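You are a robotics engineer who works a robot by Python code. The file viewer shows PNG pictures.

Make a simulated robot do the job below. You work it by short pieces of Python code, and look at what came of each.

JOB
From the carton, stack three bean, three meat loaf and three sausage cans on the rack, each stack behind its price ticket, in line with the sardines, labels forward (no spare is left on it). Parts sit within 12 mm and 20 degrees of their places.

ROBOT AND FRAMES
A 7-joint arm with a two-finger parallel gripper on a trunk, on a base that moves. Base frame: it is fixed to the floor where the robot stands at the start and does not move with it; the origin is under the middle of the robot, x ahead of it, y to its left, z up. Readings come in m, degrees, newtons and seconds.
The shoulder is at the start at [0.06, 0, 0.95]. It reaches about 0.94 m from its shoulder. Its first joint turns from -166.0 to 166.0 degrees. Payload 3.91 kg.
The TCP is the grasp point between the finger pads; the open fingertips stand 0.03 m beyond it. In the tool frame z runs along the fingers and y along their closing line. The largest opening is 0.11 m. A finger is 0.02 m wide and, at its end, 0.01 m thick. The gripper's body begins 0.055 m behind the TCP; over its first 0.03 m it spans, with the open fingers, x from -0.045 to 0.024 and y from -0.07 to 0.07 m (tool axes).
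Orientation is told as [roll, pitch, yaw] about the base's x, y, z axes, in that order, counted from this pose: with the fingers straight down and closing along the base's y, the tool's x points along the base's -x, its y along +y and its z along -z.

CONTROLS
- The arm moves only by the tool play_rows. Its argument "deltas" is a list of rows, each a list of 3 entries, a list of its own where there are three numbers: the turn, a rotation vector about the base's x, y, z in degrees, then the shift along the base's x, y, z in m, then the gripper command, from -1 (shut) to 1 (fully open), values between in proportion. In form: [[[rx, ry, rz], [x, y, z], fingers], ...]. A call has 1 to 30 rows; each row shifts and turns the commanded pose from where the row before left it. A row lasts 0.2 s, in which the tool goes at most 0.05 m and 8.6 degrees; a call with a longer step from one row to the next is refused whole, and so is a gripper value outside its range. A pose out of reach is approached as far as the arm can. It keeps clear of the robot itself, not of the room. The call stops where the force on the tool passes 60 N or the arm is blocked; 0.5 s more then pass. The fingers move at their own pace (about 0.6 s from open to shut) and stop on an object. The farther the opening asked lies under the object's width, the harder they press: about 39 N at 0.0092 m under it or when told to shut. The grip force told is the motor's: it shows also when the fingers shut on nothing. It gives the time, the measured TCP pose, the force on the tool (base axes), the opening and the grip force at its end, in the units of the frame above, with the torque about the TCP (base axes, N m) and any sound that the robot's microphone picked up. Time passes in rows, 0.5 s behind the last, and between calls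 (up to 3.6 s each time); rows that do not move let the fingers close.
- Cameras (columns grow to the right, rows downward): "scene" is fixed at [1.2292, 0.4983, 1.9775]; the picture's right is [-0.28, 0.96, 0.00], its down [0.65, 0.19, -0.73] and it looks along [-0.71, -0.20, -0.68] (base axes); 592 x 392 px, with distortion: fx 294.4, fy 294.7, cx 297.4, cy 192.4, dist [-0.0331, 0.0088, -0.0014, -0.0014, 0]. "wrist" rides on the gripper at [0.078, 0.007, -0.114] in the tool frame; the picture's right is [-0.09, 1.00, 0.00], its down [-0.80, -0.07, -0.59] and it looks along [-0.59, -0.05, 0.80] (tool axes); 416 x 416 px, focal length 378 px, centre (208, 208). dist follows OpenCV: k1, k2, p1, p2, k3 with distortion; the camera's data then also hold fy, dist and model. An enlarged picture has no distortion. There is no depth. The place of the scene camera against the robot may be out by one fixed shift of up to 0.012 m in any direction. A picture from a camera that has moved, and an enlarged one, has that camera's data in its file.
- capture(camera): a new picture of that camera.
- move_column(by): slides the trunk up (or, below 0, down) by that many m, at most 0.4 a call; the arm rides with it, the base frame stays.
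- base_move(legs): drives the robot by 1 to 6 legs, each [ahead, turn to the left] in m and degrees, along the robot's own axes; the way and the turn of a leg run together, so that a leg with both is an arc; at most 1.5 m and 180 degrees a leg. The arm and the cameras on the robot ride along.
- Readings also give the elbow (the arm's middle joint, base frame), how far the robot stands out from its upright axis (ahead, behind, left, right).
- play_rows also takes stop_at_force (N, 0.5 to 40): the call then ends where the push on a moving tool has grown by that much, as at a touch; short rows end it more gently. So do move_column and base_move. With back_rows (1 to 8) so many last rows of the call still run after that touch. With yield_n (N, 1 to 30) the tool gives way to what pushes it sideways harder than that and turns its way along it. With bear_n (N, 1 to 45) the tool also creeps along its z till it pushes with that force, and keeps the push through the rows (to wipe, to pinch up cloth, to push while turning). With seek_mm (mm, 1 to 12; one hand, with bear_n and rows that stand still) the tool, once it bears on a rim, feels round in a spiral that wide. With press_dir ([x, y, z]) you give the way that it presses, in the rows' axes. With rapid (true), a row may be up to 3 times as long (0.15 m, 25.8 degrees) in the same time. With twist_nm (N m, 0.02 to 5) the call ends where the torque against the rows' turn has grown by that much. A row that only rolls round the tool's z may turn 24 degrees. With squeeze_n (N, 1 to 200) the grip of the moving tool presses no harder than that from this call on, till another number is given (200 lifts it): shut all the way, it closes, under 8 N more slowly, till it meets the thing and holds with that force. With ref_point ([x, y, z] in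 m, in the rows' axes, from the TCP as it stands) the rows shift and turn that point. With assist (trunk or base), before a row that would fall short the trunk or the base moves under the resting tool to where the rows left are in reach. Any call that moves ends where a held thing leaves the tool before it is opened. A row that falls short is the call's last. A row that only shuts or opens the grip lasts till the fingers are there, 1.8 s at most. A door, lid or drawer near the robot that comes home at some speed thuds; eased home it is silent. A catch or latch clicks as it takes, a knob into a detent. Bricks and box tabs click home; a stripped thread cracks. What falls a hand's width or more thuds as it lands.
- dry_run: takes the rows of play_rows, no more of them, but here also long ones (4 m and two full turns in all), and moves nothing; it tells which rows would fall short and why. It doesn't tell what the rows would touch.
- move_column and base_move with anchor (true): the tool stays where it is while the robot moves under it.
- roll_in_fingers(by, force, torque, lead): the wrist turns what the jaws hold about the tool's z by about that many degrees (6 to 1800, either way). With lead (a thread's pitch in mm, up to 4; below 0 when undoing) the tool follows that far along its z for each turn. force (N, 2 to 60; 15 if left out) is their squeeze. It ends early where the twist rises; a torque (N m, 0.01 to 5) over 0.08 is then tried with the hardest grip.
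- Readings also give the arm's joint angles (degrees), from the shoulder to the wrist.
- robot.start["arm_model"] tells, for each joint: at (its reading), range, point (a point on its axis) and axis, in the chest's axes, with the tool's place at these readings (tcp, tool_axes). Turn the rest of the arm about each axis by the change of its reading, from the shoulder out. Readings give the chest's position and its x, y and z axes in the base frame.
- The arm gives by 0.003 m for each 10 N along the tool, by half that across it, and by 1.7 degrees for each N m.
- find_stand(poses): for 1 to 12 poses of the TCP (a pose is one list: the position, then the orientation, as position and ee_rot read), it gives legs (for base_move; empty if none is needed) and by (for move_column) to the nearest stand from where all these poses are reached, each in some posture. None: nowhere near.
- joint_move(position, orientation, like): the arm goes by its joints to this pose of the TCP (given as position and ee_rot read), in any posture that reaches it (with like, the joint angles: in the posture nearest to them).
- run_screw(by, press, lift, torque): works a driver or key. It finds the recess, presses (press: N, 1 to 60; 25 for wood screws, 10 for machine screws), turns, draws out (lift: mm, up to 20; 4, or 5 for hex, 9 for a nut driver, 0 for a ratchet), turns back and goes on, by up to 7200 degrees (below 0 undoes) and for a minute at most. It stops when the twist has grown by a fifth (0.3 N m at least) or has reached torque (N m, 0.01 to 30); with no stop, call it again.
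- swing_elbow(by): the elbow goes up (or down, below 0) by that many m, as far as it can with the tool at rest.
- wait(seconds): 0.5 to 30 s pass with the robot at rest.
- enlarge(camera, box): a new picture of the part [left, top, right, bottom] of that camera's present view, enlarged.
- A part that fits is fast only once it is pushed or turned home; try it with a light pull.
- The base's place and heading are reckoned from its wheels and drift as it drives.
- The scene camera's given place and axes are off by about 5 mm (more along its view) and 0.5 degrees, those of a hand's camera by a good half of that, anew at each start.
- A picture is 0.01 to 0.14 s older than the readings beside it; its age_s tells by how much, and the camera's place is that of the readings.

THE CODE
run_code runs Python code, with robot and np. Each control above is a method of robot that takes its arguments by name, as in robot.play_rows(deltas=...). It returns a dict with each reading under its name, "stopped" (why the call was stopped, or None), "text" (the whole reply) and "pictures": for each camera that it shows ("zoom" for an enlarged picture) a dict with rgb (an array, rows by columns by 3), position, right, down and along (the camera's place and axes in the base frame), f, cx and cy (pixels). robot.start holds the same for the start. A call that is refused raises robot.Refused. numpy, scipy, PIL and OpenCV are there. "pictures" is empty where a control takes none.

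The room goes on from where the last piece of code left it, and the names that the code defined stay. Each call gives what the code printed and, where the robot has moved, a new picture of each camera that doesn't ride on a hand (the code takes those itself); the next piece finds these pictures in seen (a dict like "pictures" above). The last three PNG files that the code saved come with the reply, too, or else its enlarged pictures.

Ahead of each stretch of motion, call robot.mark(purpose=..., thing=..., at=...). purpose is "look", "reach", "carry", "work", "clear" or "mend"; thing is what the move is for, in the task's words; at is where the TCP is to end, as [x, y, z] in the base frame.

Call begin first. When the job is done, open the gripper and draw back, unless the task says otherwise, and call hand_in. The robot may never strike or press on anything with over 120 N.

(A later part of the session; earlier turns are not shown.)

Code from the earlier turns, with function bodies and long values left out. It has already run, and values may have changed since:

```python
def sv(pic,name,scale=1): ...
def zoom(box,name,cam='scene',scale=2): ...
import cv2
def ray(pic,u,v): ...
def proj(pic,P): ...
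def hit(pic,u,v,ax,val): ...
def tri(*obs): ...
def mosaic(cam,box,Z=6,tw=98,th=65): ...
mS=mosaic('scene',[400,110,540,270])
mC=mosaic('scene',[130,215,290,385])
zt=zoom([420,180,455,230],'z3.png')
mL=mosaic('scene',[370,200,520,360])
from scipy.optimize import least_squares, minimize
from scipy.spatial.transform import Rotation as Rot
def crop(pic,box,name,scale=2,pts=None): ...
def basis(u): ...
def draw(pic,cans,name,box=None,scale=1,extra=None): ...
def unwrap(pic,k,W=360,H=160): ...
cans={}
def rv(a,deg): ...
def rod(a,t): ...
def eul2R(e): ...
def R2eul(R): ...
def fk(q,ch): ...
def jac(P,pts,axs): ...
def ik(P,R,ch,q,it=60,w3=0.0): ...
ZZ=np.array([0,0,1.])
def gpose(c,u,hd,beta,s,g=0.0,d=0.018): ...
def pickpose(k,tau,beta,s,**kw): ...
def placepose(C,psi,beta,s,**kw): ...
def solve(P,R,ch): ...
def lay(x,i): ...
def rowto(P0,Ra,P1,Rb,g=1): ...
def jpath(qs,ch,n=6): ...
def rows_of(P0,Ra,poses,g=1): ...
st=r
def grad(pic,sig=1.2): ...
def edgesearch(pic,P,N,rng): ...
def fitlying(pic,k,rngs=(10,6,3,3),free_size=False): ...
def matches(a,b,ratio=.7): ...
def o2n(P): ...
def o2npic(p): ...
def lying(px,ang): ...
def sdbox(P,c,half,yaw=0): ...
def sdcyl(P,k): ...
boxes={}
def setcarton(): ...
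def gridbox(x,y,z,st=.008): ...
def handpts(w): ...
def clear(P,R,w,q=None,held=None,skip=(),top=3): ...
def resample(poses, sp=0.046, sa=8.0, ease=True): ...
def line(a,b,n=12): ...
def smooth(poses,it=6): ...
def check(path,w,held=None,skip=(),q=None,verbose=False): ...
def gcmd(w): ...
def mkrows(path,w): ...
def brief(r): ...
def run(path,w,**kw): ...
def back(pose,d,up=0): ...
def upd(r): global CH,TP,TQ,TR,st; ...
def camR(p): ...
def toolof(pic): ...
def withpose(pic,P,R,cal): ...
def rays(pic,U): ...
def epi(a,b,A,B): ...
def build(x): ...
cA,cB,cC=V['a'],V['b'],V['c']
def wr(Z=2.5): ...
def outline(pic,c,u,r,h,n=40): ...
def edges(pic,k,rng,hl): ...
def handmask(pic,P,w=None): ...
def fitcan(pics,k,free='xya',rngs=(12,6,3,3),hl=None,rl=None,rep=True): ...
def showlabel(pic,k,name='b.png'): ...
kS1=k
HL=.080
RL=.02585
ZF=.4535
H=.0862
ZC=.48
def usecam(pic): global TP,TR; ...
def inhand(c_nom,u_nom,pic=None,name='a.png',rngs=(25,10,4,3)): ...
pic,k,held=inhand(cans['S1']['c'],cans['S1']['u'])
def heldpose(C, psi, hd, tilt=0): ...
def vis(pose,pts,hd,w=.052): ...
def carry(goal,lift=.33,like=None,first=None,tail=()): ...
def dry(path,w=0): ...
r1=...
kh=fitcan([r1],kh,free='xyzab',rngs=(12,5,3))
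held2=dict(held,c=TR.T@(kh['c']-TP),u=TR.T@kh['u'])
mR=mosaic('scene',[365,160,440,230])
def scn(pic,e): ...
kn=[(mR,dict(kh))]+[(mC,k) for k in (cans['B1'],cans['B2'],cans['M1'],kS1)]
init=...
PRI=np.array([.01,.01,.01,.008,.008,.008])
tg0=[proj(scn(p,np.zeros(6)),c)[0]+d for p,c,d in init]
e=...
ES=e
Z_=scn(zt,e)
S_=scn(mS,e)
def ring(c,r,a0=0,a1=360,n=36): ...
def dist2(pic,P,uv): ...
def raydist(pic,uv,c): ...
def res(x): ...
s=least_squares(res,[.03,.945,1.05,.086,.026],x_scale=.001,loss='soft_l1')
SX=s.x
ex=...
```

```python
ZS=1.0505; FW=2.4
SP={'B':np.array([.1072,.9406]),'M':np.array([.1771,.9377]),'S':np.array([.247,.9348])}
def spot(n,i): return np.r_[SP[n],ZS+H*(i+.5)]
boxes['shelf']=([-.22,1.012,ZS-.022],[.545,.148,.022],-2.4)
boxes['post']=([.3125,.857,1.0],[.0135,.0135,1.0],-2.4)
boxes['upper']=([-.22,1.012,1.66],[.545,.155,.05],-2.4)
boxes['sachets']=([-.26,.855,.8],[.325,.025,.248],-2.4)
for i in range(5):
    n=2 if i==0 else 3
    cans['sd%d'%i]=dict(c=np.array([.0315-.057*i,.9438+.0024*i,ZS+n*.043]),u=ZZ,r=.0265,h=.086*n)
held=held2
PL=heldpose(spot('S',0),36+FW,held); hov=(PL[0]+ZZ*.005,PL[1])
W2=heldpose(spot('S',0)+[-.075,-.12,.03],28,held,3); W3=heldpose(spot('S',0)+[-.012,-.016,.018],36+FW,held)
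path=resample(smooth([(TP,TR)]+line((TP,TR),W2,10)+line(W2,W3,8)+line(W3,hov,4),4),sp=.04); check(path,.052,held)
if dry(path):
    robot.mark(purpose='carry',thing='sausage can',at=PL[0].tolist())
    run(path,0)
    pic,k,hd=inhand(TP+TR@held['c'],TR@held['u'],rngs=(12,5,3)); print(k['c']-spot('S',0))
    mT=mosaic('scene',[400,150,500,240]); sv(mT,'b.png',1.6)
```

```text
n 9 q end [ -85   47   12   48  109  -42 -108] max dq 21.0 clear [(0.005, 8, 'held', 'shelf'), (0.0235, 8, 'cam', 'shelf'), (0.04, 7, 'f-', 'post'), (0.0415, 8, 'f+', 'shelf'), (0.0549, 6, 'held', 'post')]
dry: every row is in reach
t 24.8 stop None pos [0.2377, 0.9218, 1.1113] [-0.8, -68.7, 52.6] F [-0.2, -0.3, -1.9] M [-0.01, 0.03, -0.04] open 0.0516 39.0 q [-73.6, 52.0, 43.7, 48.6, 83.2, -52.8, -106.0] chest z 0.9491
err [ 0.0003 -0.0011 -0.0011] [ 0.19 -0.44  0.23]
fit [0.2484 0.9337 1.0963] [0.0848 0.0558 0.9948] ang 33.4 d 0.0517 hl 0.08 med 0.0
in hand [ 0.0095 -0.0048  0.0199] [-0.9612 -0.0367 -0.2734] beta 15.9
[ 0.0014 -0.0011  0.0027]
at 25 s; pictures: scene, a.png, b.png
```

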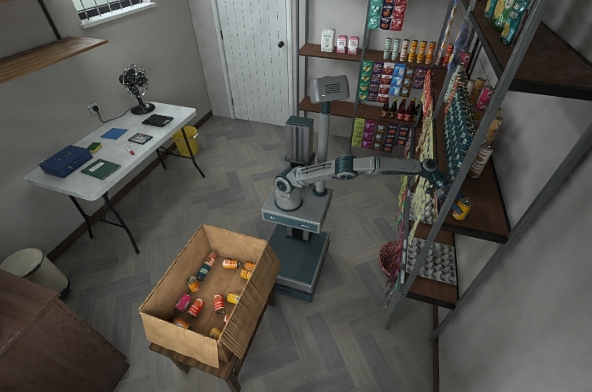

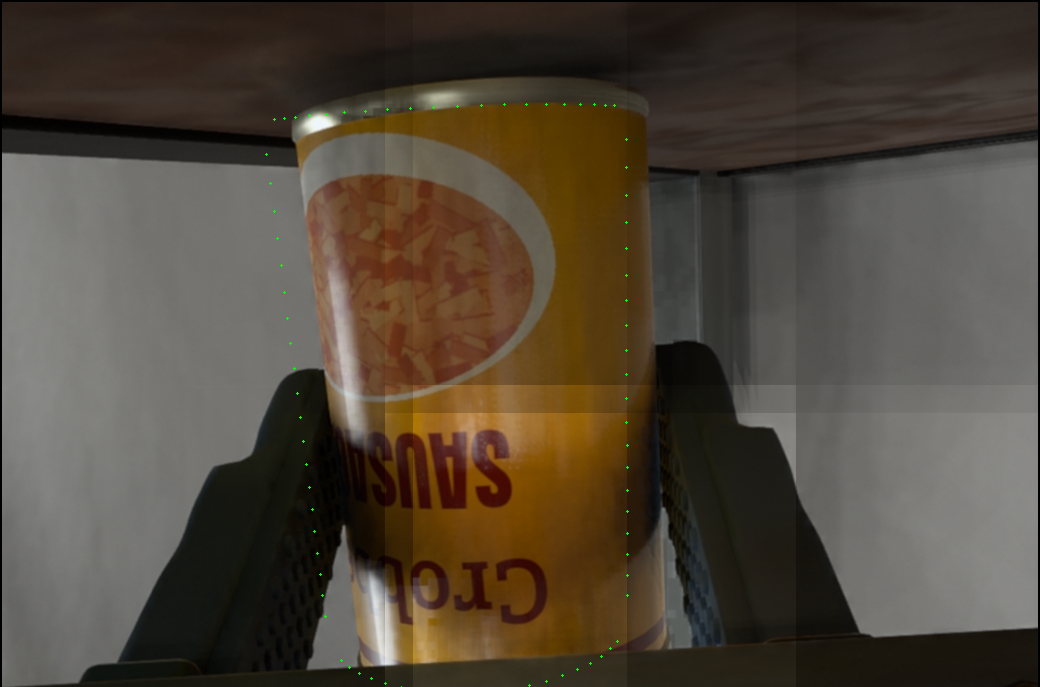

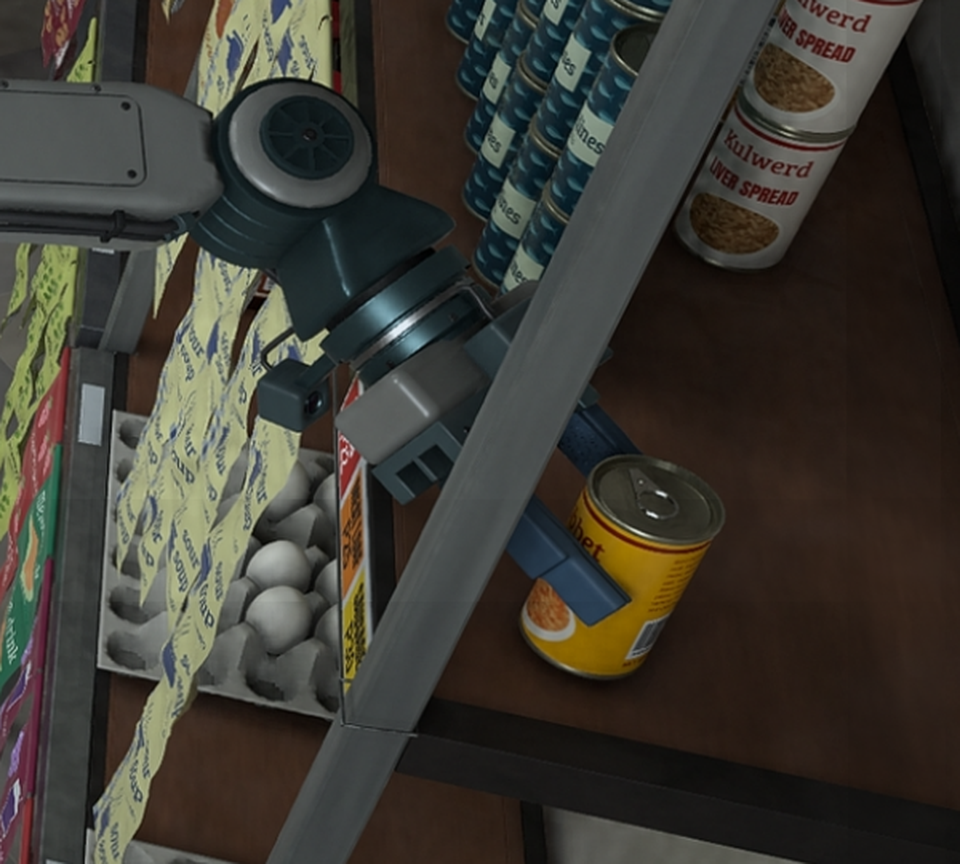

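```python
def mosaic(cam,box,Z=6,tw=98,th=65):
    l,t,r_,b=box
    base=robot.capture(camera=cam)['pictures'][cam]
    F=base['f']*Z; cx=(base['cx']-l)*Z; cy=(base['cy']-t)*Z
    W=int((r_-l)*Z);Hh=int((b-t)*Z); acc=np.zeros((Hh,W,3));wt=np.zeros((Hh,W)); HH,WW=base['rgb'].shape[:2]
    ref=cv2.warpAffine(np.asarray(base['rgb']).astype(np.float32),np.array([[Z,0,-l*Z],[0,Z,-t*Z]],float),(W,Hh))
    ov=24 if cam=='wrist' else 12
    for y in np.arange(t-3,b+3-ov,th-ov):
        for x in np.arange(l-3,r_+3-ov,tw-ov):
            x0=int(min(max(x,0),WW-tw));y0=int(min(max(y,0),HH-th))
            z=robot.enlarge(camera=cam,box=[x0,y0,x0+tw,y0+th])['pictures']['zoom']
            s=F/z['f']; M=np.array([[s,0,cx-s*z['cx']],[0,s,cy-s*z['cy']]])
            im=cv2.warpAffine(np.asarray(z['rgb']).astype(np.float32),M,(W,Hh),flags=cv2.INTER_LINEAR)
            h_,w_=z['rgb'].shape[:2]; ry=np.clip(np.minimum(np.arange(h_),np.arange(h_)[::-1])-1.5,0,40);rx=np.clip(np.minimum(np.arange(w_),np.arange(w_)[::-1])-1.5,0,40)
            m=cv2.warpAffine(np.outer(ry,rx).astype(np.float32),M,(W,Hh),flags=cv2.INTER_NEAREST)
            if (m>0).sum()>50: im*=ref[m>0].mean()/max(im[m>0].mean(),1)
            acc+=im*m[...,None];wt+=m
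    return dict(position=base['position'],right=base['right'],down=base['down'],along=base['along'],f=F,cx=cx,cy=cy,rgb=(acc/np.maximum(wt,1e-6)[...,None]).clip(0,255).astype(np.uint8))
def best():
    # mean of the three pose readings
    global TP,TR
    c=robot.capture(camera='wrist')['pictures']['wrist']; Pc,Rc=toolof(c); Pf,Rf=fk(st['joint angles'],CH)[:2]; Pr,Rr=np.array(st['position']),eul2R(st['ee_rot'])
    print('cam-read',(Pc-Pr).round(4),'fk-read',(Pf-Pr).round(4),'rot',np.degrees(Rot.from_matrix(Rc@Rr.T).as_rotvec()).round(2))
    TP=(Pc*2+Pf+Pr)/4; TR=Rot.from_matrix([Rc,Rc,Rr,Rf]).mean().as_matrix()
pic,k,hd=inhand(TP+TR@held['c'],TR@held['u'],rngs=(12,5,3)); best()
print('can now',TP+TR@held['c']-spot('S',0),TR@held['u'])
def touch(dz=.009,step=.001,F=3,dxy=(0,0)):
    n=int(round(dz/step)); rows=[[[0,0,0],[dxy[0]/2*(i<2),dxy[1]/2*(i<2),-step],-1] for i in range(n)]
    r=robot.play_rows(deltas=rows,stop_at_force=F); upd(r); brief(r); return r
d=spot('S',0)-(TP+TR@held['c'])
r=touch(dxy=d[:2]); best(); print('can now',TP+TR@held['c']-spot('S',0),TR@held['u'])
```

```text
fit [0.2465 0.9336 1.0985] [-0.0129  0.0356  0.9993] ang 109.9 d 0.0517 hl 0.08 med 0.08
in hand [ 0.0079 -0.0034  0.0178] [-0.9378  0.0276 -0.3461] beta 20.2
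cam-read [-0.0024  0.0031  0.001 ] fk-read [-0.0003  0.0007  0.0005] rot [-0.07  0.09 -0.05]
can now [-0.0009  0.0007  0.0046] [-0.007  -0.0026  1.    ]
t 26.8 stop stopped in row 7: the force on the tool changed by as much as was asked; the commanded pose now lies on the row's line, as far along as the tool got pos [0.2383, 0.9224, 1.1069] [-0.7, -68.7, 52.6] F [-1.2, -1.0, -0.7] M [-0.05, 0.02, -0.01] open 0.0516 38.7 q [-73.3, 51.9, 43.5, 49.5, 82.9, -52.4, -105.1] chest z 0.9491
cam-read [-0.0007  0.0013  0.0013] fk-read [-0.0002 -0.0001  0.0008] rot [-0.16  0.   -0.04]
can now [0.0005 0.0002 0.0004] [-0.007  -0.0023  1.    ]
at 27 s; pictures: scene, a.png
```

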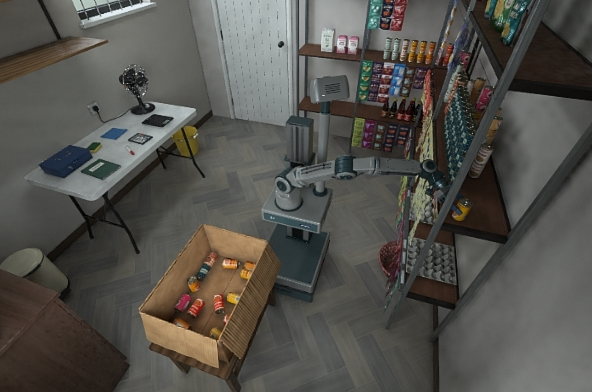

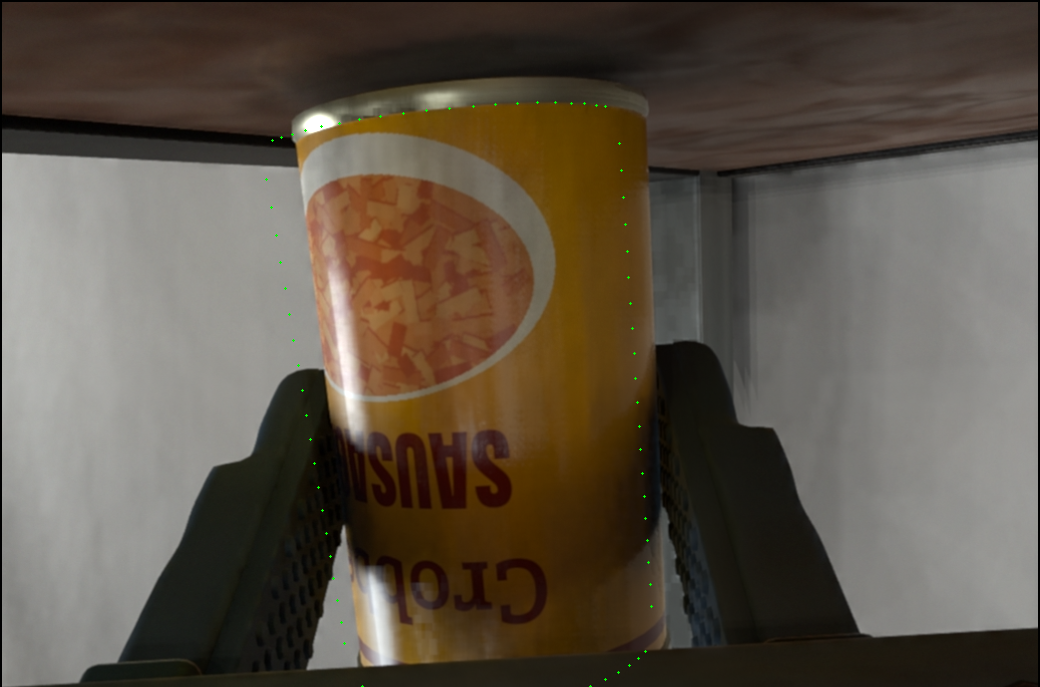

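```python
def inhand(hd0,name='a.png',rngs=(20,8,4,3)):
    pic=wr(); pic['w']=st['opening']
    k=fitcan([pic],dict(c=pic['TP']+pic['TR']@hd0['c'],u=pic['TR']@hd0['u']),free='xyzab',rngs=rngs); draw(pic,[k],name)
    hd=dict(c=pic['TR'].T@(k['c']-pic['TP']),u=pic['TR'].T@k['u'],r=.0264,h=H); print('in hand',hd['c'],hd['u'],'beta',np.degrees(np.arcsin(-hd['u'][2])).round(1))
    return pic,k,hd
def withdraw(w,dist=.13,up=.02,thing=''):
    a=(TP,TR); h=TR[:,2]*[1,1,0];h/=np.linalg.norm(h); b=(TP-h*dist+ZZ*up,TR)
    path=resample([a]+line(a,b,8),sp=.04); check(path,w)
    robot.mark(purpose='clear',thing=thing,at=b[0].tolist())
    return run([a]+path,w)
cans['pS0']=dict(c=TP+TR@held['c'],u=ZZ,r=.0264,h=H)
withdraw(.072,thing='sausage can')
pic=wr(); pic['w']=st['opening']; k=fitcan([pic],cans['pS0'],free='xyz',rngs=(15,6,3)); draw(pic,[k],'a.png'); showlabel(pic,k); print(k['c']-spot('S',0)); r2=pic
```

```text
n 5 q end [-85  28  19  80  95 -47 -87] max dq 9.0 clear [(0.0095, 0, 'f-', 'pS0'), (0.01, 0, 'f+', 'pS0'), (0.0313, 0, 'f-', 'post'), (0.0357, 0, 'cam', 'shelf'), (0.0448, 1, 'f+', 'shelf')]
t 28.7 stop None pos [0.1585, 0.82, 1.1235] [-0.8, -68.6, 52.7] F [0.2, 0.7, -0.3] M [-0.01, -0.02, -0.01] open 0.0716 0.1 q [-69.3, 33.7, 45.2, 80.3, 82.6, -57.9, -86.6] chest z 0.9491
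err [ 0.001  -0.0009 -0.0043] [-0.02  0.02  0.05]
fit [0.2482 0.9363 1.0936] [0. 0. 1.] ang 0.0 d 0.0517 hl 0.08 med 0.06
[ 0.0012  0.0015 -0.    ]
at 29 s; pictures: scene, a.png, b.png
```

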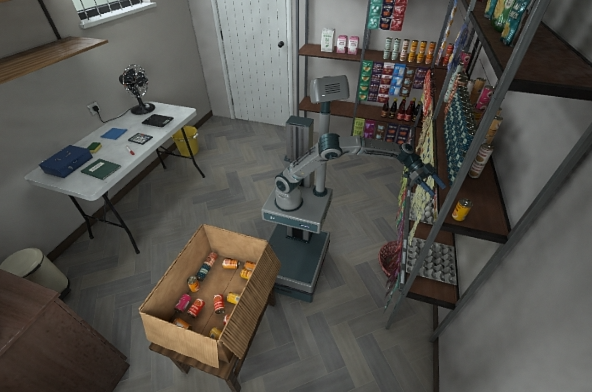

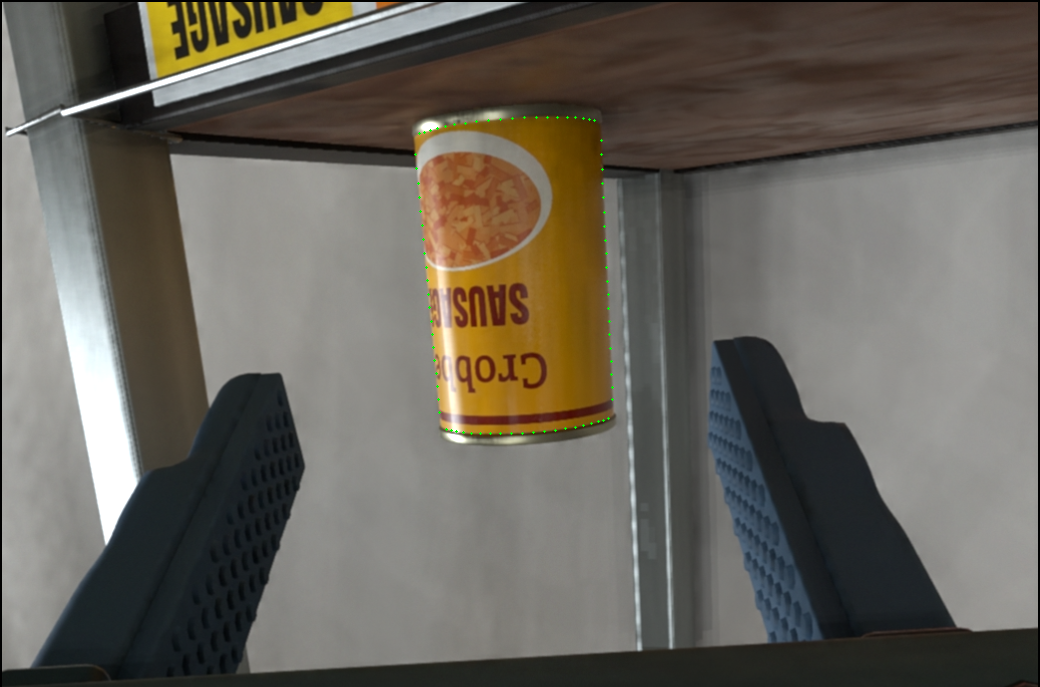

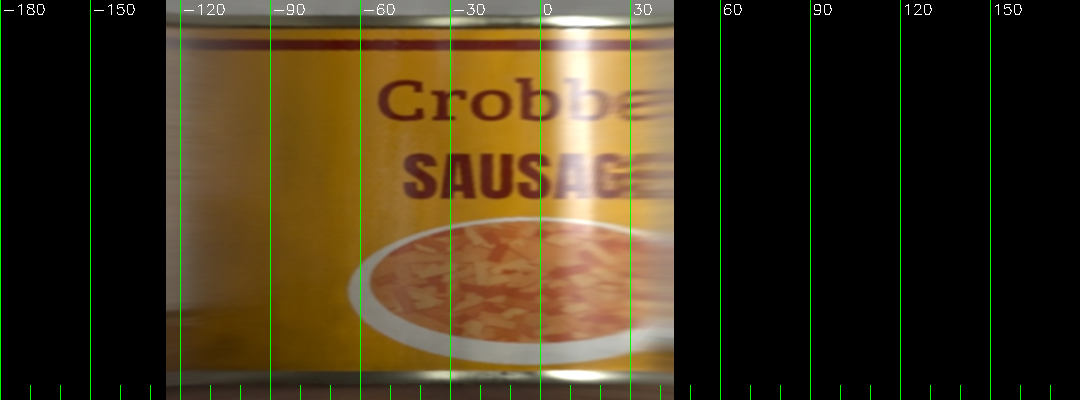

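```python
print('yellow ticket',hit(r2,157,78,1,.8485),hit(r2,352,8,1,.8515),hit(r2,377,4,1,.8517),'post',hit(r2,170,140,1,.87),hit(r2,85,125,1,.845))
cans['pS0']['c']=(k['c']+cans['pS0']['c'])/2
def endpose(k,tau,s,d=.014):
    hd=rv(k['u'],tau)@ZZ; z=-hd; y=s*k['u']; return k['c']-z*d,np.stack([np.cross(y,z),y,z],1)
best()
G=endpose(cans['S2'],-22,-1); print(G[1],clear(*G,.10,skip=['S2']))
pre=back(G,.04,.07)
def goto(goal,via,qvia_like,first=None,n=40):
    a=(TP,TR); dense=[a]; q=TQ.copy()
    if first is not None:
        for p in line(a,first,5): q=ik(*p,CH,q,w3=.02)[0]; dense.append(p)
    S=solve(*via,CH); qv=min(S,key=lambda s:np.abs(s-np.array(qvia_like))[4:].sum())
    S=solve(*dense[-1],CH); q0=min(S,key=lambda s:np.abs(s-qv)[4:].sum()); print('q0',q0.round(),'q via',qv.round())
    dense+=jpath([q0,qv],CH,n); dense[-1]=via; dense+=line(via,goal,8)
    return resample(smooth(dense,14),sp=.0485,sa=8.3)
via=(pre[0]+[0,.02,.23],pre[1]); first=(TP+[0.0,-.09,0],TR)
path=goto(pre,via,[0,0,0,0,0,50,0],first); check(path,.10,verbose=True); dry(path+[G],.1)
```

```text
yellow ticket [0.2763 0.8485 1.0429] [0.212  0.8515 1.0415] [0.2054 0.8517 1.0422] post [0.31   0.87   1.0506] [0.3059 0.845  1.0489]
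cam-read [-0.0002  0.0013  0.0006] fk-read [ 0.0001 -0.0001  0.0002] rot [ 0.02 -0.01 -0.06]
[[-0.9259  0.0524 -0.3741]
 [ 0.0486  0.9986  0.0196]
 [ 0.3746 -0.     -0.9272]] [(0.0079, 'f+', 'floor'), (0.0079, 'f-', 'floor'), (0.0117, 'f-', 'M2')]
q0 [-99.  14.  -0. 100. -85.  41. 103.] q via [ 14.  27.   0. 114.  -6.  60. -10.]
0 [0.162 0.792 1.123] [-71  28  39  87  86 -54 -83] 0.0 [(0.0512, 'f+', 'shelf'), (0.079, 'f+', 'sachets')]
1 [0.181 0.75  1.116] [-71  20  33  95  90 -50 -81] 0.0 [(0.0603, 'f+', 'shelf'), (0.0919, 'f+', 'sachets')]
2 [0.217 0.72  1.104] [-72  17  27 100  94 -48 -83] 0.0 [(0.075, 'f+', 'shelf'), (0.1171, 'f+', 'post')]
3 [0.256 0.697 1.091] [-72  16  21 102  98 -47 -86] 0.0 [(0.0872, 'f+', 'shelf'), (0.1011, 'f+', 'post')]
4 [0.296 0.676 1.076] [-72  16  17 103 101 -47 -90] 0.0 [(0.1026, 'f+', 'shelf'), (0.1045, 'f+', 'post')]
5 [0.335 0.652 1.061] [-71  16  13 103 105 -46 -94] 0.0 [(0.1251, 'f+', 'shelf'), (0.1265, 'f+', 'post')]
6 [0.372 0.626 1.047] [-69  16  10 104 109 -46 -98] 0.0 [(0.1587, 'f+', 'shelf'), (0.1592, 'f+', 'post')]
7 [0.407 0.596 1.032] [ -67   17    7  104  112  -47 -103] 0.0 [(0.1952, 'f+', 'shelf'), (0.1957, 'f+', 'post')]
8 [0.439 0.564 1.017] [ -64   17    5  105  116  -47 -108] 0.0 [(0.2281, 'f+', 'shelf'), (0.2284, 'f+', 'post')]
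9 [0.467 0.529 1.002] [ -61   18    3  105  120  -47 -112] 0.0 [(0.2608, 'body', 'post'), (0.2614, 'body', 'shelf')]
10 [0.492 0.491 0.988] [ -58   18    1  106  123  -48 -117] 0.0 [(0.2875, 'j6', 'post'), (0.2897, 'fore', 'post')]
11 [0.513 0.451 0.973] [ -54   19    0  106  127  -48 -122] 0.0 [(0.2966, 'upper', 'wall-x'), (0.2987, 'upper', 'wall+y')]
12 [0.53  0.408 0.958] [ -50   19   -1  107  131  -49 -128] 0.0 [(0.2947, 'upper', 'wall-x'), (0.2969, 'upper', 'wall+y')]
13 [0.543 0.365 0.944] [ -45   20   -1  108  135  -50 -133] 0.0 [(0.2928, 'upper', 'wall-x'), (0.2949, 'upper', 'wall+y')]
14 [0.552 0.32  0.929] [ -40   21   -2  108  139  -50 -138] 0.0 [(0.2559, 'f-', 'wall+y'), (0.2908, 'upper', 'wall-x')]
15 [0.555 0.275 0.915] [ -35   21   -2  109  143  -51 -144] 0.0 [(0.2153, 'f-', 'wall+y'), (0.251, 'f+', 'wall+y')]
16 [0.554 0.229 0.901] [ -30   22   -3  109  147  -52 -150] 0.0 [(0.1783, 'f-', 'wall+y'), (0.2058, 'f+', 'wall+y')]
17 [0.548 0.184 0.888] [ -24   23   -3  110  151  -53 -156] 0.0 [(0.1466, 'f-', 'wall+y'), (0.1632, 'f+', 'wall+y')]
18 [0.536 0.139 0.875] [ -17   23   -3  111  156  -54 -163] 0.0 [(0.1237, 'f-', 'wall+y'), (0.1247, 'f+', 'wall+y')]
19 [0.52  0.096 0.862] [ -10   24   -3  112  160  -56 -169] 0.0 [(0.0919, 'f+', 'wall+y'), (0.1084, 'f-', 'wall+y')]
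20 [0.499 0.055 0.849] [   3   25    5  112  162  -58 -172] 0.0071 [(0.069, 'f+', 'wall+y'), (0.1082, 'f-', 'wall+y')]
21 [0.475 0.019 0.832] [  21   28   18  113  160  -60 -172] 0.0119 [(0.0538, 'f+', 'wall+y'), (0.115, 'f+', 'wall-x')]
22 [ 0.458 -0.006  0.796] [  32   34   25  114  157  -58 -172] 0.0079 [(0.0252, 'f+', 'wall+y'), (0.0892, 'f+', 'wall-x')]
23 [ 0.452 -0.017  0.75 ] [  33   40   24  114  155  -53 -172] 0.0039 [(0.0181, 'f+', 'wall+y'), (0.0561, 'body', 'wall+y')]
24 [ 0.45  -0.023  0.702] [  31   45   20  113  154  -48 -172] 0.0021 [(0.0235, 'f+', 'wall+y'), (0.0306, 'body', 'wall+y')]
25 [ 0.45  -0.028  0.655] [  29   51   16  111  152  -44 -172] 0.0006 [(0.0282, 'f+', 'wall+y'), (0.035, 'body', 'wall+y')]
26 [ 0.45  -0.031  0.619] [  27   56   14  109  152  -41 -172] 0.0009 [(0.0314, 'f+', 'wall+y'), (0.0381, 'body', 'wall+y')]
27 [ 0.45  -0.033  0.6  ] [  27   59   12  108  152  -39 -172] 0.0012 [(0.033, 'f+', 'wall+y'), (0.0398, 'body', 'wall+y')]
n 28 q end [  27   59   12  108  152  -39 -172] max dq 18.0 clear [(0.0181, 23, 'f+', 'wall+y'), (0.0306, 24, 'body', 'wall+y'), (0.0412, 27, 'j6', 'wall+y'), (0.0446, 27, 'cam', 'wall-x'), (0.0512, 0, 'f+', 'shelf')]
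dry: every row is in reach
at 29 s; pictures: scene
```

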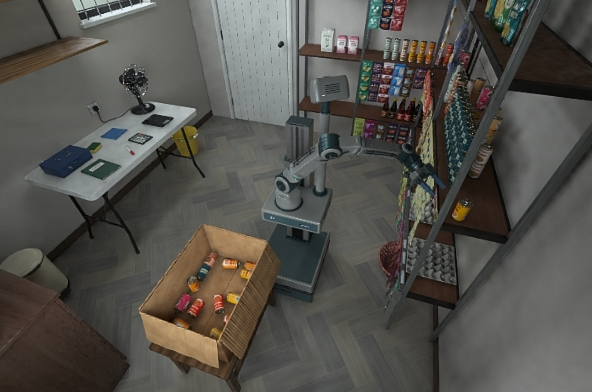

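```python
def jcheck(qa,qb,w,held=None,n=30,skip=()):
    worst={}
    for t in np.linspace(0,1,n+1):
        q=np.array(qa)*(1-t)+np.array(qb)*t; P,R=fk(q,CH)[:2]
        for d,a,b in clear(P,R,w,q,held,skip,top=3):
            if d<worst.get((a,b),(9,0))[0]: worst[(a,b)]=(d,round(t,2))
    print(sorted([(v[0],float(v[1]),*k) for k,v in worst.items()])[:5])
via=(pre[0]+[0,-.005,.20],pre[1])
qv=[s for s in solve(*via,CH) if s[5]>0][0]; print(qv.round()); jcheck(TQ,qv,.072)
dense=[(TP,TR)]+jpath([TQ,qv],CH,40); dense[-1]=via; dense+=line(via,pre,8)
path=resample(smooth(dense,6),sp=.0485,sa=8.3); check(path,.10,verbose=True); dry(path+[G],.1)
```

```text
[ 17.  32.  -0. 113.  -8.  57. -12.]
[(-0.0125, 0.17, 'f+', 'post'), (0.0187, 0.1, 'f-', 'post'), (0.0282, 0.17, 'f+', 'shelf'), (0.0287, 0.87, 'f-', 'wall+y'), (0.0287, 0.93, 'f+', 'wall+y')]
0 [0.187 0.822 1.121] [-71  32  37  81  83 -52 -84] 0.0 [(0.0505, 'f+', 'shelf'), (0.0564, 'f-', 'post')]
1 [0.235 0.822 1.114] [-70  30  30  83  81 -44 -80] 0.0 [(0.0288, 'f-', 'post'), (0.039, 'f+', 'pS0')]
2 [0.283 0.818 1.106] [-69  30  24  85  77 -38 -75] 0.0 [(0.0298, 'f+', 'pS0'), (0.0351, 'f-', 'post')]
3 [0.329 0.809 1.096] [-68  29  18  86  73 -31 -70] 0.0 [(-0.0077, 'f+', 'post'), (0.0279, 'f+', 'shelf')]
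4 [0.373 0.795 1.083] [-65  29  14  88  67 -26 -64] 0.0 [(0.0027, 'f+', 'post'), (0.0234, 'f+', 'shelf')]
5 [0.415 0.777 1.068] [-62  30  12  89  59 -21 -57] 0.0 [(0.047, 'f+', 'post'), (0.0526, 'f+', 'shelf')]
6 [0.454 0.754 1.052] [-57  30  12  90  51 -17 -51] 0.0 [(0.092, 'f+', 'post'), (0.0966, 'f+', 'shelf')]
7 [0.49  0.727 1.034] [-52  30  13  92  43 -14 -45] 0.0 [(0.1367, 'f+', 'post'), (0.1413, 'f+', 'shelf')]
8 [0.522 0.696 1.015] [-45  31  16  93  37 -11 -41] 0.0 [(0.1808, 'f+', 'post'), (0.1854, 'f+', 'shelf')]
9 [0.551 0.663 0.995] [-38  31  19  94  32  -8 -39] 0.0 [(0.2239, 'f+', 'post'), (0.2289, 'f+', 'shelf')]
10 [0.575 0.626 0.975] [-32  32  21  96  29  -5 -38] 0.0 [(0.2662, 'f+', 'post'), (0.2717, 'f+', 'shelf')]
11 [0.596 0.587 0.955] [-27  32  22  97  27  -1 -38] 0.0 [(0.2762, 'upper', 'wall-x'), (0.2782, 'upper', 'wall+y')]
12 [0.613 0.546 0.936] [-23  32  22  98  27   3 -39] 0.0 [(0.2747, 'upper', 'wall-x'), (0.2768, 'upper', 'wall+y')]
13 [0.626 0.504 0.917] [-19  32  21  99  27   7 -40] 0.0 [(0.2738, 'upper', 'wall-x'), (0.2759, 'upper', 'wall+y')]
14 [0.635 0.46  0.899] [-17  32  18 100  28  11 -41] 0.0 [(0.2733, 'upper', 'wall-x'), (0.2754, 'upper', 'wall+y')]
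15 [0.639 0.415 0.882] [-16  32  15 102  28  16 -41] 0.0 [(0.2731, 'upper', 'wall-x'), (0.2753, 'upper', 'wall+y')]
16 [0.64  0.369 0.867] [-15  31  11 103  28  20 -41] 0.0 [(0.2519, 'cam', 'wall+y'), (0.2613, 'body', 'wall+y')]
17 [0.636 0.323 0.852] [-14  31   6 104  28  24 -40] 0.0 [(0.2132, 'f-', 'wall+y'), (0.2195, 'body', 'wall+y')]
18 [0.629 0.277 0.839] [-13  31   3 105  26  28 -39] 0.0 [(0.1642, 'f-', 'wall+y'), (0.1809, 'body', 'wall+y')]
19 [0.618 0.232 0.828] [-11  31  -1 106  24  32 -37] 0.0 [(0.1143, 'f-', 'wall+y'), (0.1478, 'body', 'wall+y')]
20 [0.602 0.187 0.818] [-10  31  -4 107  21  36 -35] 0.0 [(0.0674, 'f-', 'wall+y'), (0.1245, 'body', 'wall+y')]
21 [0.583 0.144 0.81 ] [ -8  31  -7 108  18  40 -33] 0.0 [(0.0333, 'f-', 'wall+y'), (0.1156, 'body', 'wall+y')]
22 [0.56  0.101 0.804] [ -6  32  -9 109  15  44 -31] 0.0 [(0.0287, 'f-', 'wall+y'), (0.0769, 'f+', 'wall+y')]
23 [0.534 0.061 0.801] [ -3  32 -11 110  12  47 -28] 0.0 [(0.0439, 'f+', 'wall+y'), (0.0507, 'f-', 'wall+y')]
24 [0.505 0.023 0.797] [ -1  32 -13 111   8  50 -25] 0.0 [(0.0288, 'f+', 'wall+y'), (0.0894, 'f-', 'wall+y')]
25 [ 0.474 -0.012  0.787] [  2  34 -14 112   5  53 -23] 0.0 [(0.0235, 'f+', 'wall+y'), (0.095, 'body', 'wall+y')]
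26 [ 0.453 -0.033  0.752] [  5  38 -14 113   3  50 -21] 0.0 [(0.0342, 'f+', 'wall+y'), (0.0674, 'body', 'wall+y')]
27 [ 0.45  -0.035  0.704] [  7  44 -12 113   3  45 -20] 0.0 [(0.0355, 'f+', 'wall+y'), (0.0428, 'body', 'wall+y')]
28 [ 0.45  -0.034  0.656] [  8  51 -10 111   3  40 -19] 0.0 [(0.0344, 'f+', 'wall+y'), (0.0412, 'body', 'wall+y')]
29 [ 0.45  -0.033  0.619] [  9  56  -9 109   3  37 -18] 0.0 [(0.0335, 'f+', 'wall+y'), (0.0403, 'body', 'wall+y')]
30 [ 0.45  -0.033  0.6  ] [ 10  58  -8 108   2  35 -18] 0.0 [(0.033, 'f+', 'wall+y'), (0.0398, 'body', 'wall+y')]
n 31 q end [ 10  58  -8 108   2  35 -18] max dq 8.0 clear [(-0.0077, 3, 'f+', 'post'), (0.0234, 4, 'f+', 'shelf'), (0.0235, 25, 'f+', 'wall+y'), (0.0287, 22, 'f-', 'wall+y'), (0.0288, 1, 'f-', 'post')]
dry: every row is in reach
at 29 s; pictures: scene
```

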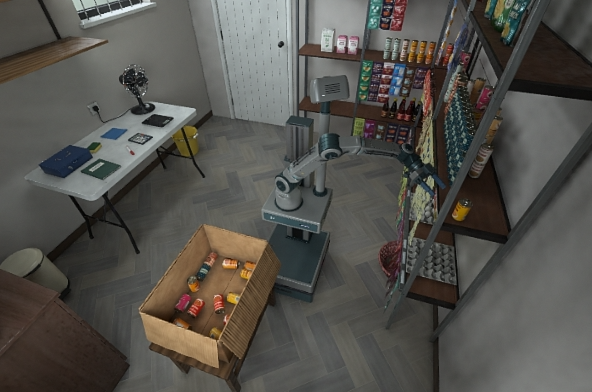

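```python
via=(pre[0]+[0,-.005,.25],pre[1]); qv=[s for s in solve(*via,CH) if s[5]>0][0]
b=(TP+[0.0,-.13,0.0],rv(ZZ,0)@TR); p1=resample([(TP,TR)]+line((TP,TR),b,6)); q1=check(p1,.10)
jcheck(q1,qv,.10)
if dry(p1,.1):
    robot.mark(purpose='reach',thing='second sausage can',at=G[0].tolist())
    run(p1,np.linspace(.08,.10,len(p1))); jcheck(TQ,qv,.10)
```

```text
n 4 q end [-78   9  24 108  90 -45 -74] max dq 9.0 clear [(0.0528, 0, 'f+', 'shelf'), (0.0779, 0, 'f+', 'sachets'), (0.0806, 0, 'body', 'sachets'), (0.0824, 0, 'f-', 'shelf')]
[(0.0806, 0.97, 'f+', 'wall+y'), (0.0812, 0.87, 'f-', 'wall+y'), (0.0905, 0.17, 'f+', 'post'), (0.0964, 0.13, 'f+', 'shelf'), (0.1088, 0.0, 'f+', 'sachets')]
dry: every row is in reach
t 30.0 stop None pos [0.1576, 0.6897, 1.1265] [-0.5, -68.5, 52.5] F [-0.3, -0.5, 0.1] M [-0.01, 0.01, -0.02] open 0.0997 0.1 q [-57.6, 12.2, 48.3, 107.2, 87.8, -49.9, -75.0] chest z 0.9491
err [-0.0008 -0.0009  0.0027] [-0.02  0.16  0.15]
[(0.0783, 0.87, 'f-', 'wall+y'), (0.08, 0.97, 'f+', 'wall+y'), (0.0879, 0.17, 'f+', 'post'), (0.096, 0.17, 'f+', 'shelf'), (0.1084, 0.0, 'f+', 'sachets')]
at 30 s; pictures: scene
```

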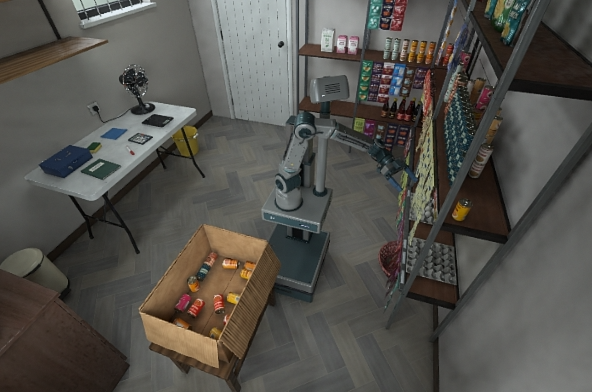

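```python
def jmove(pose,like):
    r=robot.joint_move(position=[float(x) for x in pose[0]],orientation=[float(x) for x in R2eul(pose[1])],like=[float(x) for x in like]); upd(r); brief(r)
    print('err',(TP-pose[0]).round(4)); return r
try:
    r=jmove(via,qv); print(r['text'][:300])
    pic=wr(4); pic['w']=st['opening']; kS2=fitcan([pic],cans['S2'],free='xya',rngs=(12,5,3)); kM1=fitcan([pic],cans['M1'],free='xya',rngs=(12,5,3)); draw(pic,[kS2,kM1],'a.png',scale=.7); showlabel(pic,kS2); showlabel(pic,cans['M2'],'c.png')
except robot.Refused as e: print(e)
```

```text
t 33.8 stop None pos [0.4481, -0.0392, 0.8512] [0.1, 22.2, -2.9] F [-0.5, -0.6, 0.4] M [0.0, -0.03, 0.02] open 0.0997 0.1 q [15.8, 26.3, -1.5, 111.3, -6.3, 63.8, -13.6] chest z 0.9494
err [-0.0015 -0.0014  0.0011]
time: 33.8
position: [0.4481, -0.0392, 0.8512]
ee_rot: [0.1, 22.2, -2.9]
ft_force: [-0.5, -0.6, 0.4]
moment: [0.0, -0.03, 0.02]
opening: 0.0997
gripper_force: 0.1
joint angles: [15.8, 26.3, -1.5, 111.3, -6.3, 63.8, -13.6]
elbow: [0.278, 0.0504, 1.2737]
trunk travel left (down, up): [-0.395, 0.215]
r
fit [ 0.4284 -0.0319  0.48  ] [-0.0518 -0.9987  0.    ] ang -93.0 d 0.0517 hl 0.08 med 0.47
fit [ 0.3893 -0.1621  0.48  ] [-0.1983  0.9801  0.    ] ang 101.4 d 0.0517 hl 0.08 med 0.48
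at 34 s; pictures: scene, a.png, b.png, c.png
```

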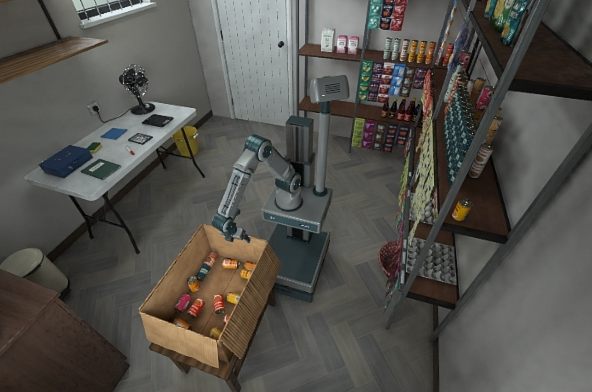

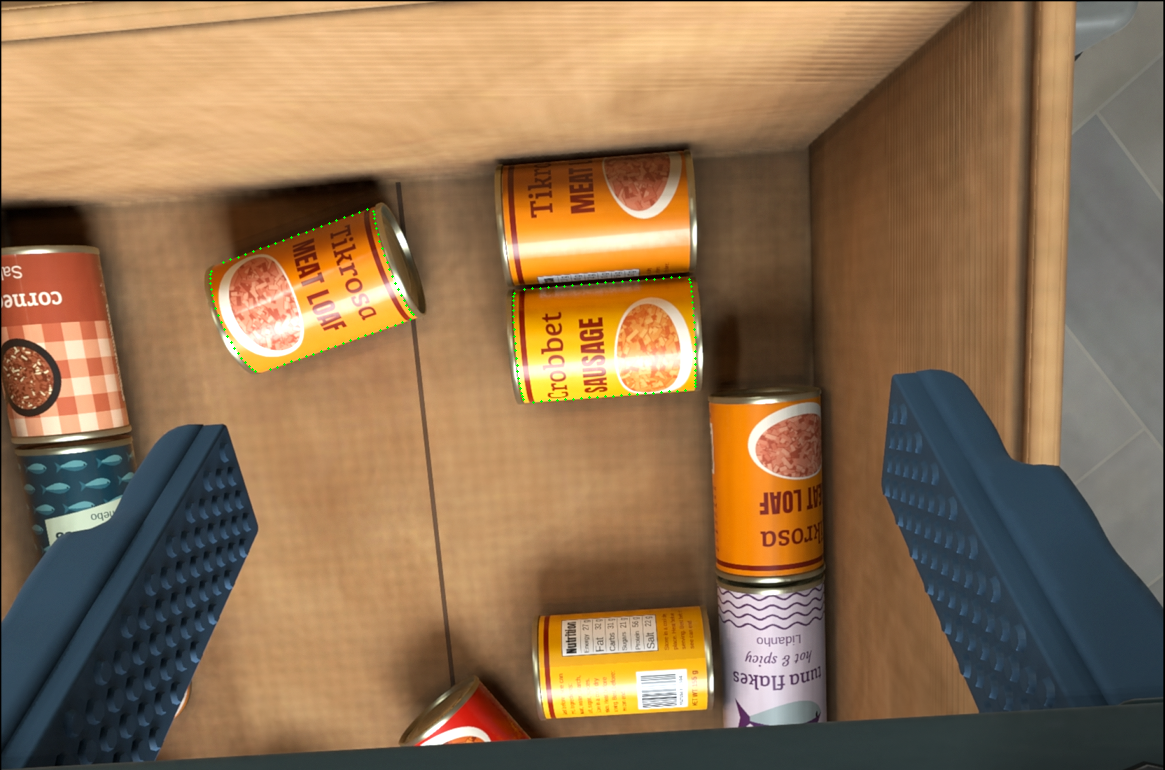

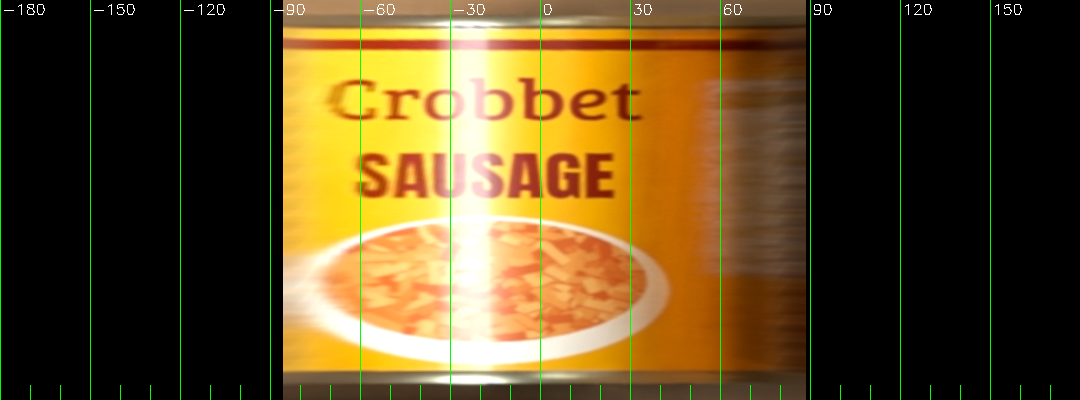

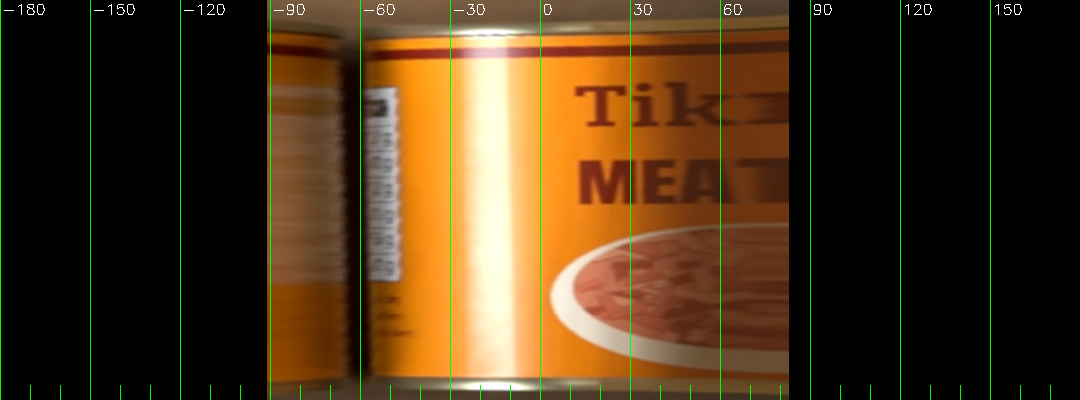

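```python
cans['S2']=dict(kS2,r=.0264,h=H); cans['M1']=dict(kM1,r=.0264,h=H)
km=fitcan([pic],cans['M2'],free='xya',rngs=(10,5,3)); cans['M2']=dict(km,r=.0264,h=H)
print('near wall floor line',hit(pic,808/.7,148/.7,2,ZF),hit(pic,400/.7,181/.7,2,ZF),hit(pic,130/.7,204/.7,2,ZF),'+y wall',hit(pic,813/.7,380/.7,2,ZF))
usecam(pic)
G=endpose(cans['S2'],-25,-1,d=.013)
path=resample(smooth([(TP,TR)]+line((TP,TR),back(G,.05,.03),14)+line(back(G,.05,.03),G,5),4),sp=.045)
check(path,.10,skip=['S2'])
ks=dict(cans['S2'],c=np.array([.515,-.14,ZC])); G2=endpose(ks,18,-1,d=.013); print(clear(*G2,.10,skip=['S2']))
if dry(path+[G2],.1):
    robot.mark(purpose='reach',thing='second sausage can',at=G[0].tolist())
    run(path+[G],[.10]*len(path)+[0]); pic=wr(); sv(pic,'a.png')
```

```text
fit [ 0.3763 -0.0291  0.48  ] [-0.0516 -0.9987  0.    ] ang -93.0 d 0.0517 hl 0.08 med 0.47
near wall floor line [0.3537 0.0729 0.4535] [ 0.3431 -0.1205  0.4535] [ 0.3363 -0.2525  0.4535] +y wall [0.461  0.0673 0.4535]
reading-cam [-0.0001 -0.0018 -0.0004]
n 10 q end [15 74 -2 99 -9 32 -7] max dq 6.0 clear [(0.0069, 9, 'f+', 'floor'), (0.0069, 9, 'f-', 'floor'), (0.0132, 9, 'f+', 'M2'), (0.0132, 9, 'f-', 'M2'), (0.0167, 8, 'f+', 'M3')]
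[(0.0072, 'f+', 'floor'), (0.0072, 'f-', 'floor'), (0.0253, 'cam', 'wall-x')]
dry: every row is in reach
t 37.8 stop None pos [0.4361, -0.0327, 0.4917] [0.1, 24.8, -3.0] F [-0.6, 0.3, 1.3] M [0.01, 0.03, 0.02] open 0.0862 39.0 q [14.4, 73.9, -2.6, 98.4, -7.4, 31.8, -8.6] chest z 0.9494
err [ 0.0022 -0.0005 -0.0001] [ 0.08 -0.2  -0.07]
at 38 s; pictures: scene, a.png
```

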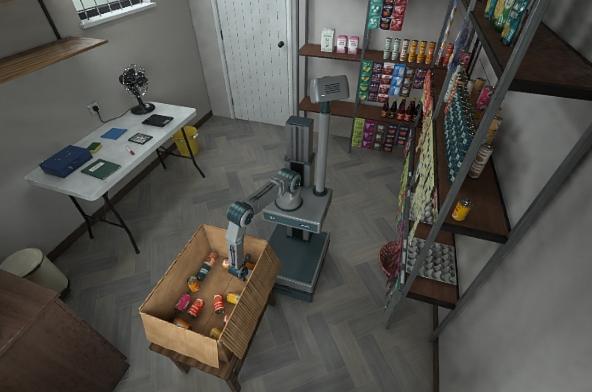

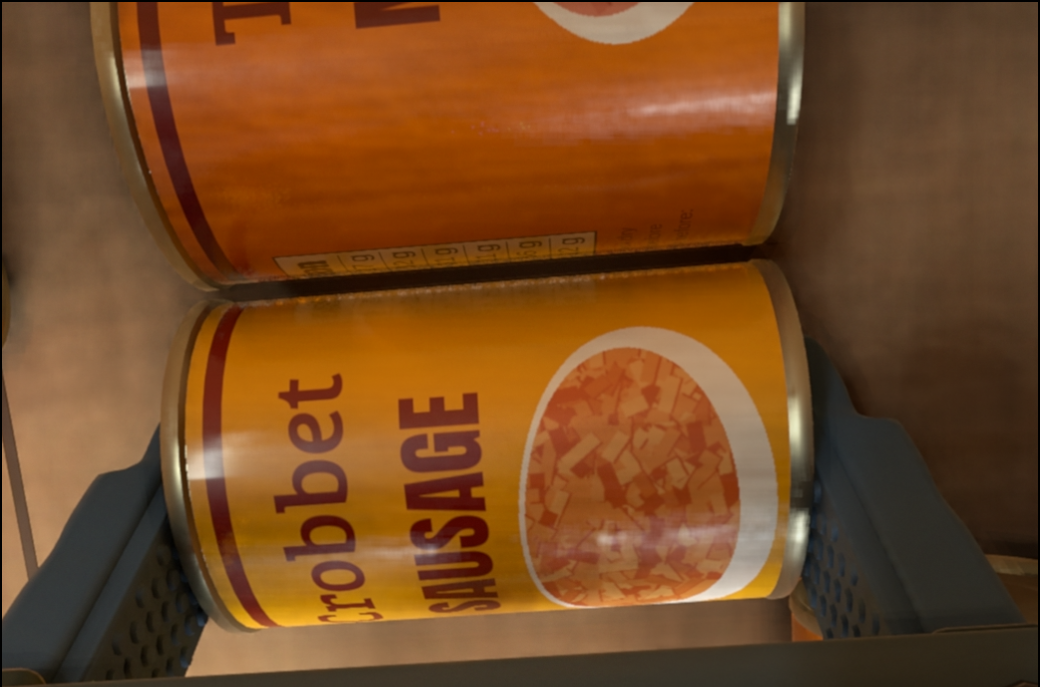

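```python
pic['w']=.0862; k=fitcan([pic],cans['S2'],free='xyz',rngs=(20,8,3)); he=dict(c=pic['TR'].T@(k['c']-pic['TP']),u=pic['TR'].T@k['u'],r=.0264,h=H); print(he)
best(); c0=TP+TR@he['c']; print(c0)
def relay(he,c1,dlam,dyaw=0,lift=.025):
    c0=TP+TR@he['c']; u=TR@he['u']; u[2]=0;u/=np.linalg.norm(u); c1=np.r_[c1[:2],c0[2]-.0003]; dense=[]
    for t in np.linspace(0,1,31):
        s=t*t*(3-2*t); R=rv(ZZ,dyaw*s)@rv(u,dlam*s)@TR; c=c0+(c1-c0)*s+ZZ*lift*np.sin(np.pi*t)**.8*(t<1); dense.append((c-R@he['c'],R))
    dense[-1]=(c1-dense[-1][1]@he['c'],dense[-1][1]); return resample(dense,sp=.025,sa=7),c1
path,c1=relay(he,[.515,-.14],43); check(path,.0862,he,skip=['S2','floor'])
if dry(path):
    robot.mark(purpose='carry',thing='second sausage can, to roll its label round',at=path[-1][0].tolist())
    run(path,0); pic=wr(); pic['w']=.0862; k=fitcan([pic],dict(c=pic['TP']+pic['TR']@he['c'],u=pic['TR']@he['u']),free='xyz',rngs=(20,8,3)); draw(pic,[k],'a.png'); showlabel(pic,k)
```

```text
fit [ 0.4279 -0.0316  0.4795] [-0.0518 -0.9987  0.    ] ang -93.0 d 0.0517 hl 0.08 med 0.49
{'c': array([ 0.0015, -0.0001,  0.014 ]), 'u': array([-0.0002, -1.    , -0.001 ]), 'r': 0.0264, 'h': 0.0862}
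cam-read [-0.001   0.0008 -0.    ] fk-read [ 0.0003  0.0007 -0.0008] rot [-0.05 -0.06  0.04]
[ 0.4285 -0.0318  0.4793]
n 8 q end [ 40  72   9 103 -17 -10 -22] max dq 7.0 clear [(0.0055, 0, 'held', 'M2'), (0.0122, 0, 'held', 'M3'), (0.0166, 0, 'f+', 'M2'), (0.0166, 0, 'f+', 'M3'), (0.0212, 7, 'held', 'S3')]
dry: every row is in reach
t 39.7 stop None pos [0.5125, -0.1399, 0.4932] [0.2, -18.2, -2.9] F [-2.1, 0.4, 7.2] M [0.13, -0.01, 0.07] open 0.0862 38.7 q [40.0, 72.3, 8.9, 103.2, -16.4, -10.0, -22.0] chest z 0.9496
err [ 0.0005 -0.0001  0.0004] [0.12 0.05 0.13]
fit [ 0.5159 -0.1404  0.4793] [-0.0496 -0.9988 -0.0001] ang -92.8 d 0.0517 hl 0.08 med 0.47
at 40 s; pictures: scene, a.png, b.png
```

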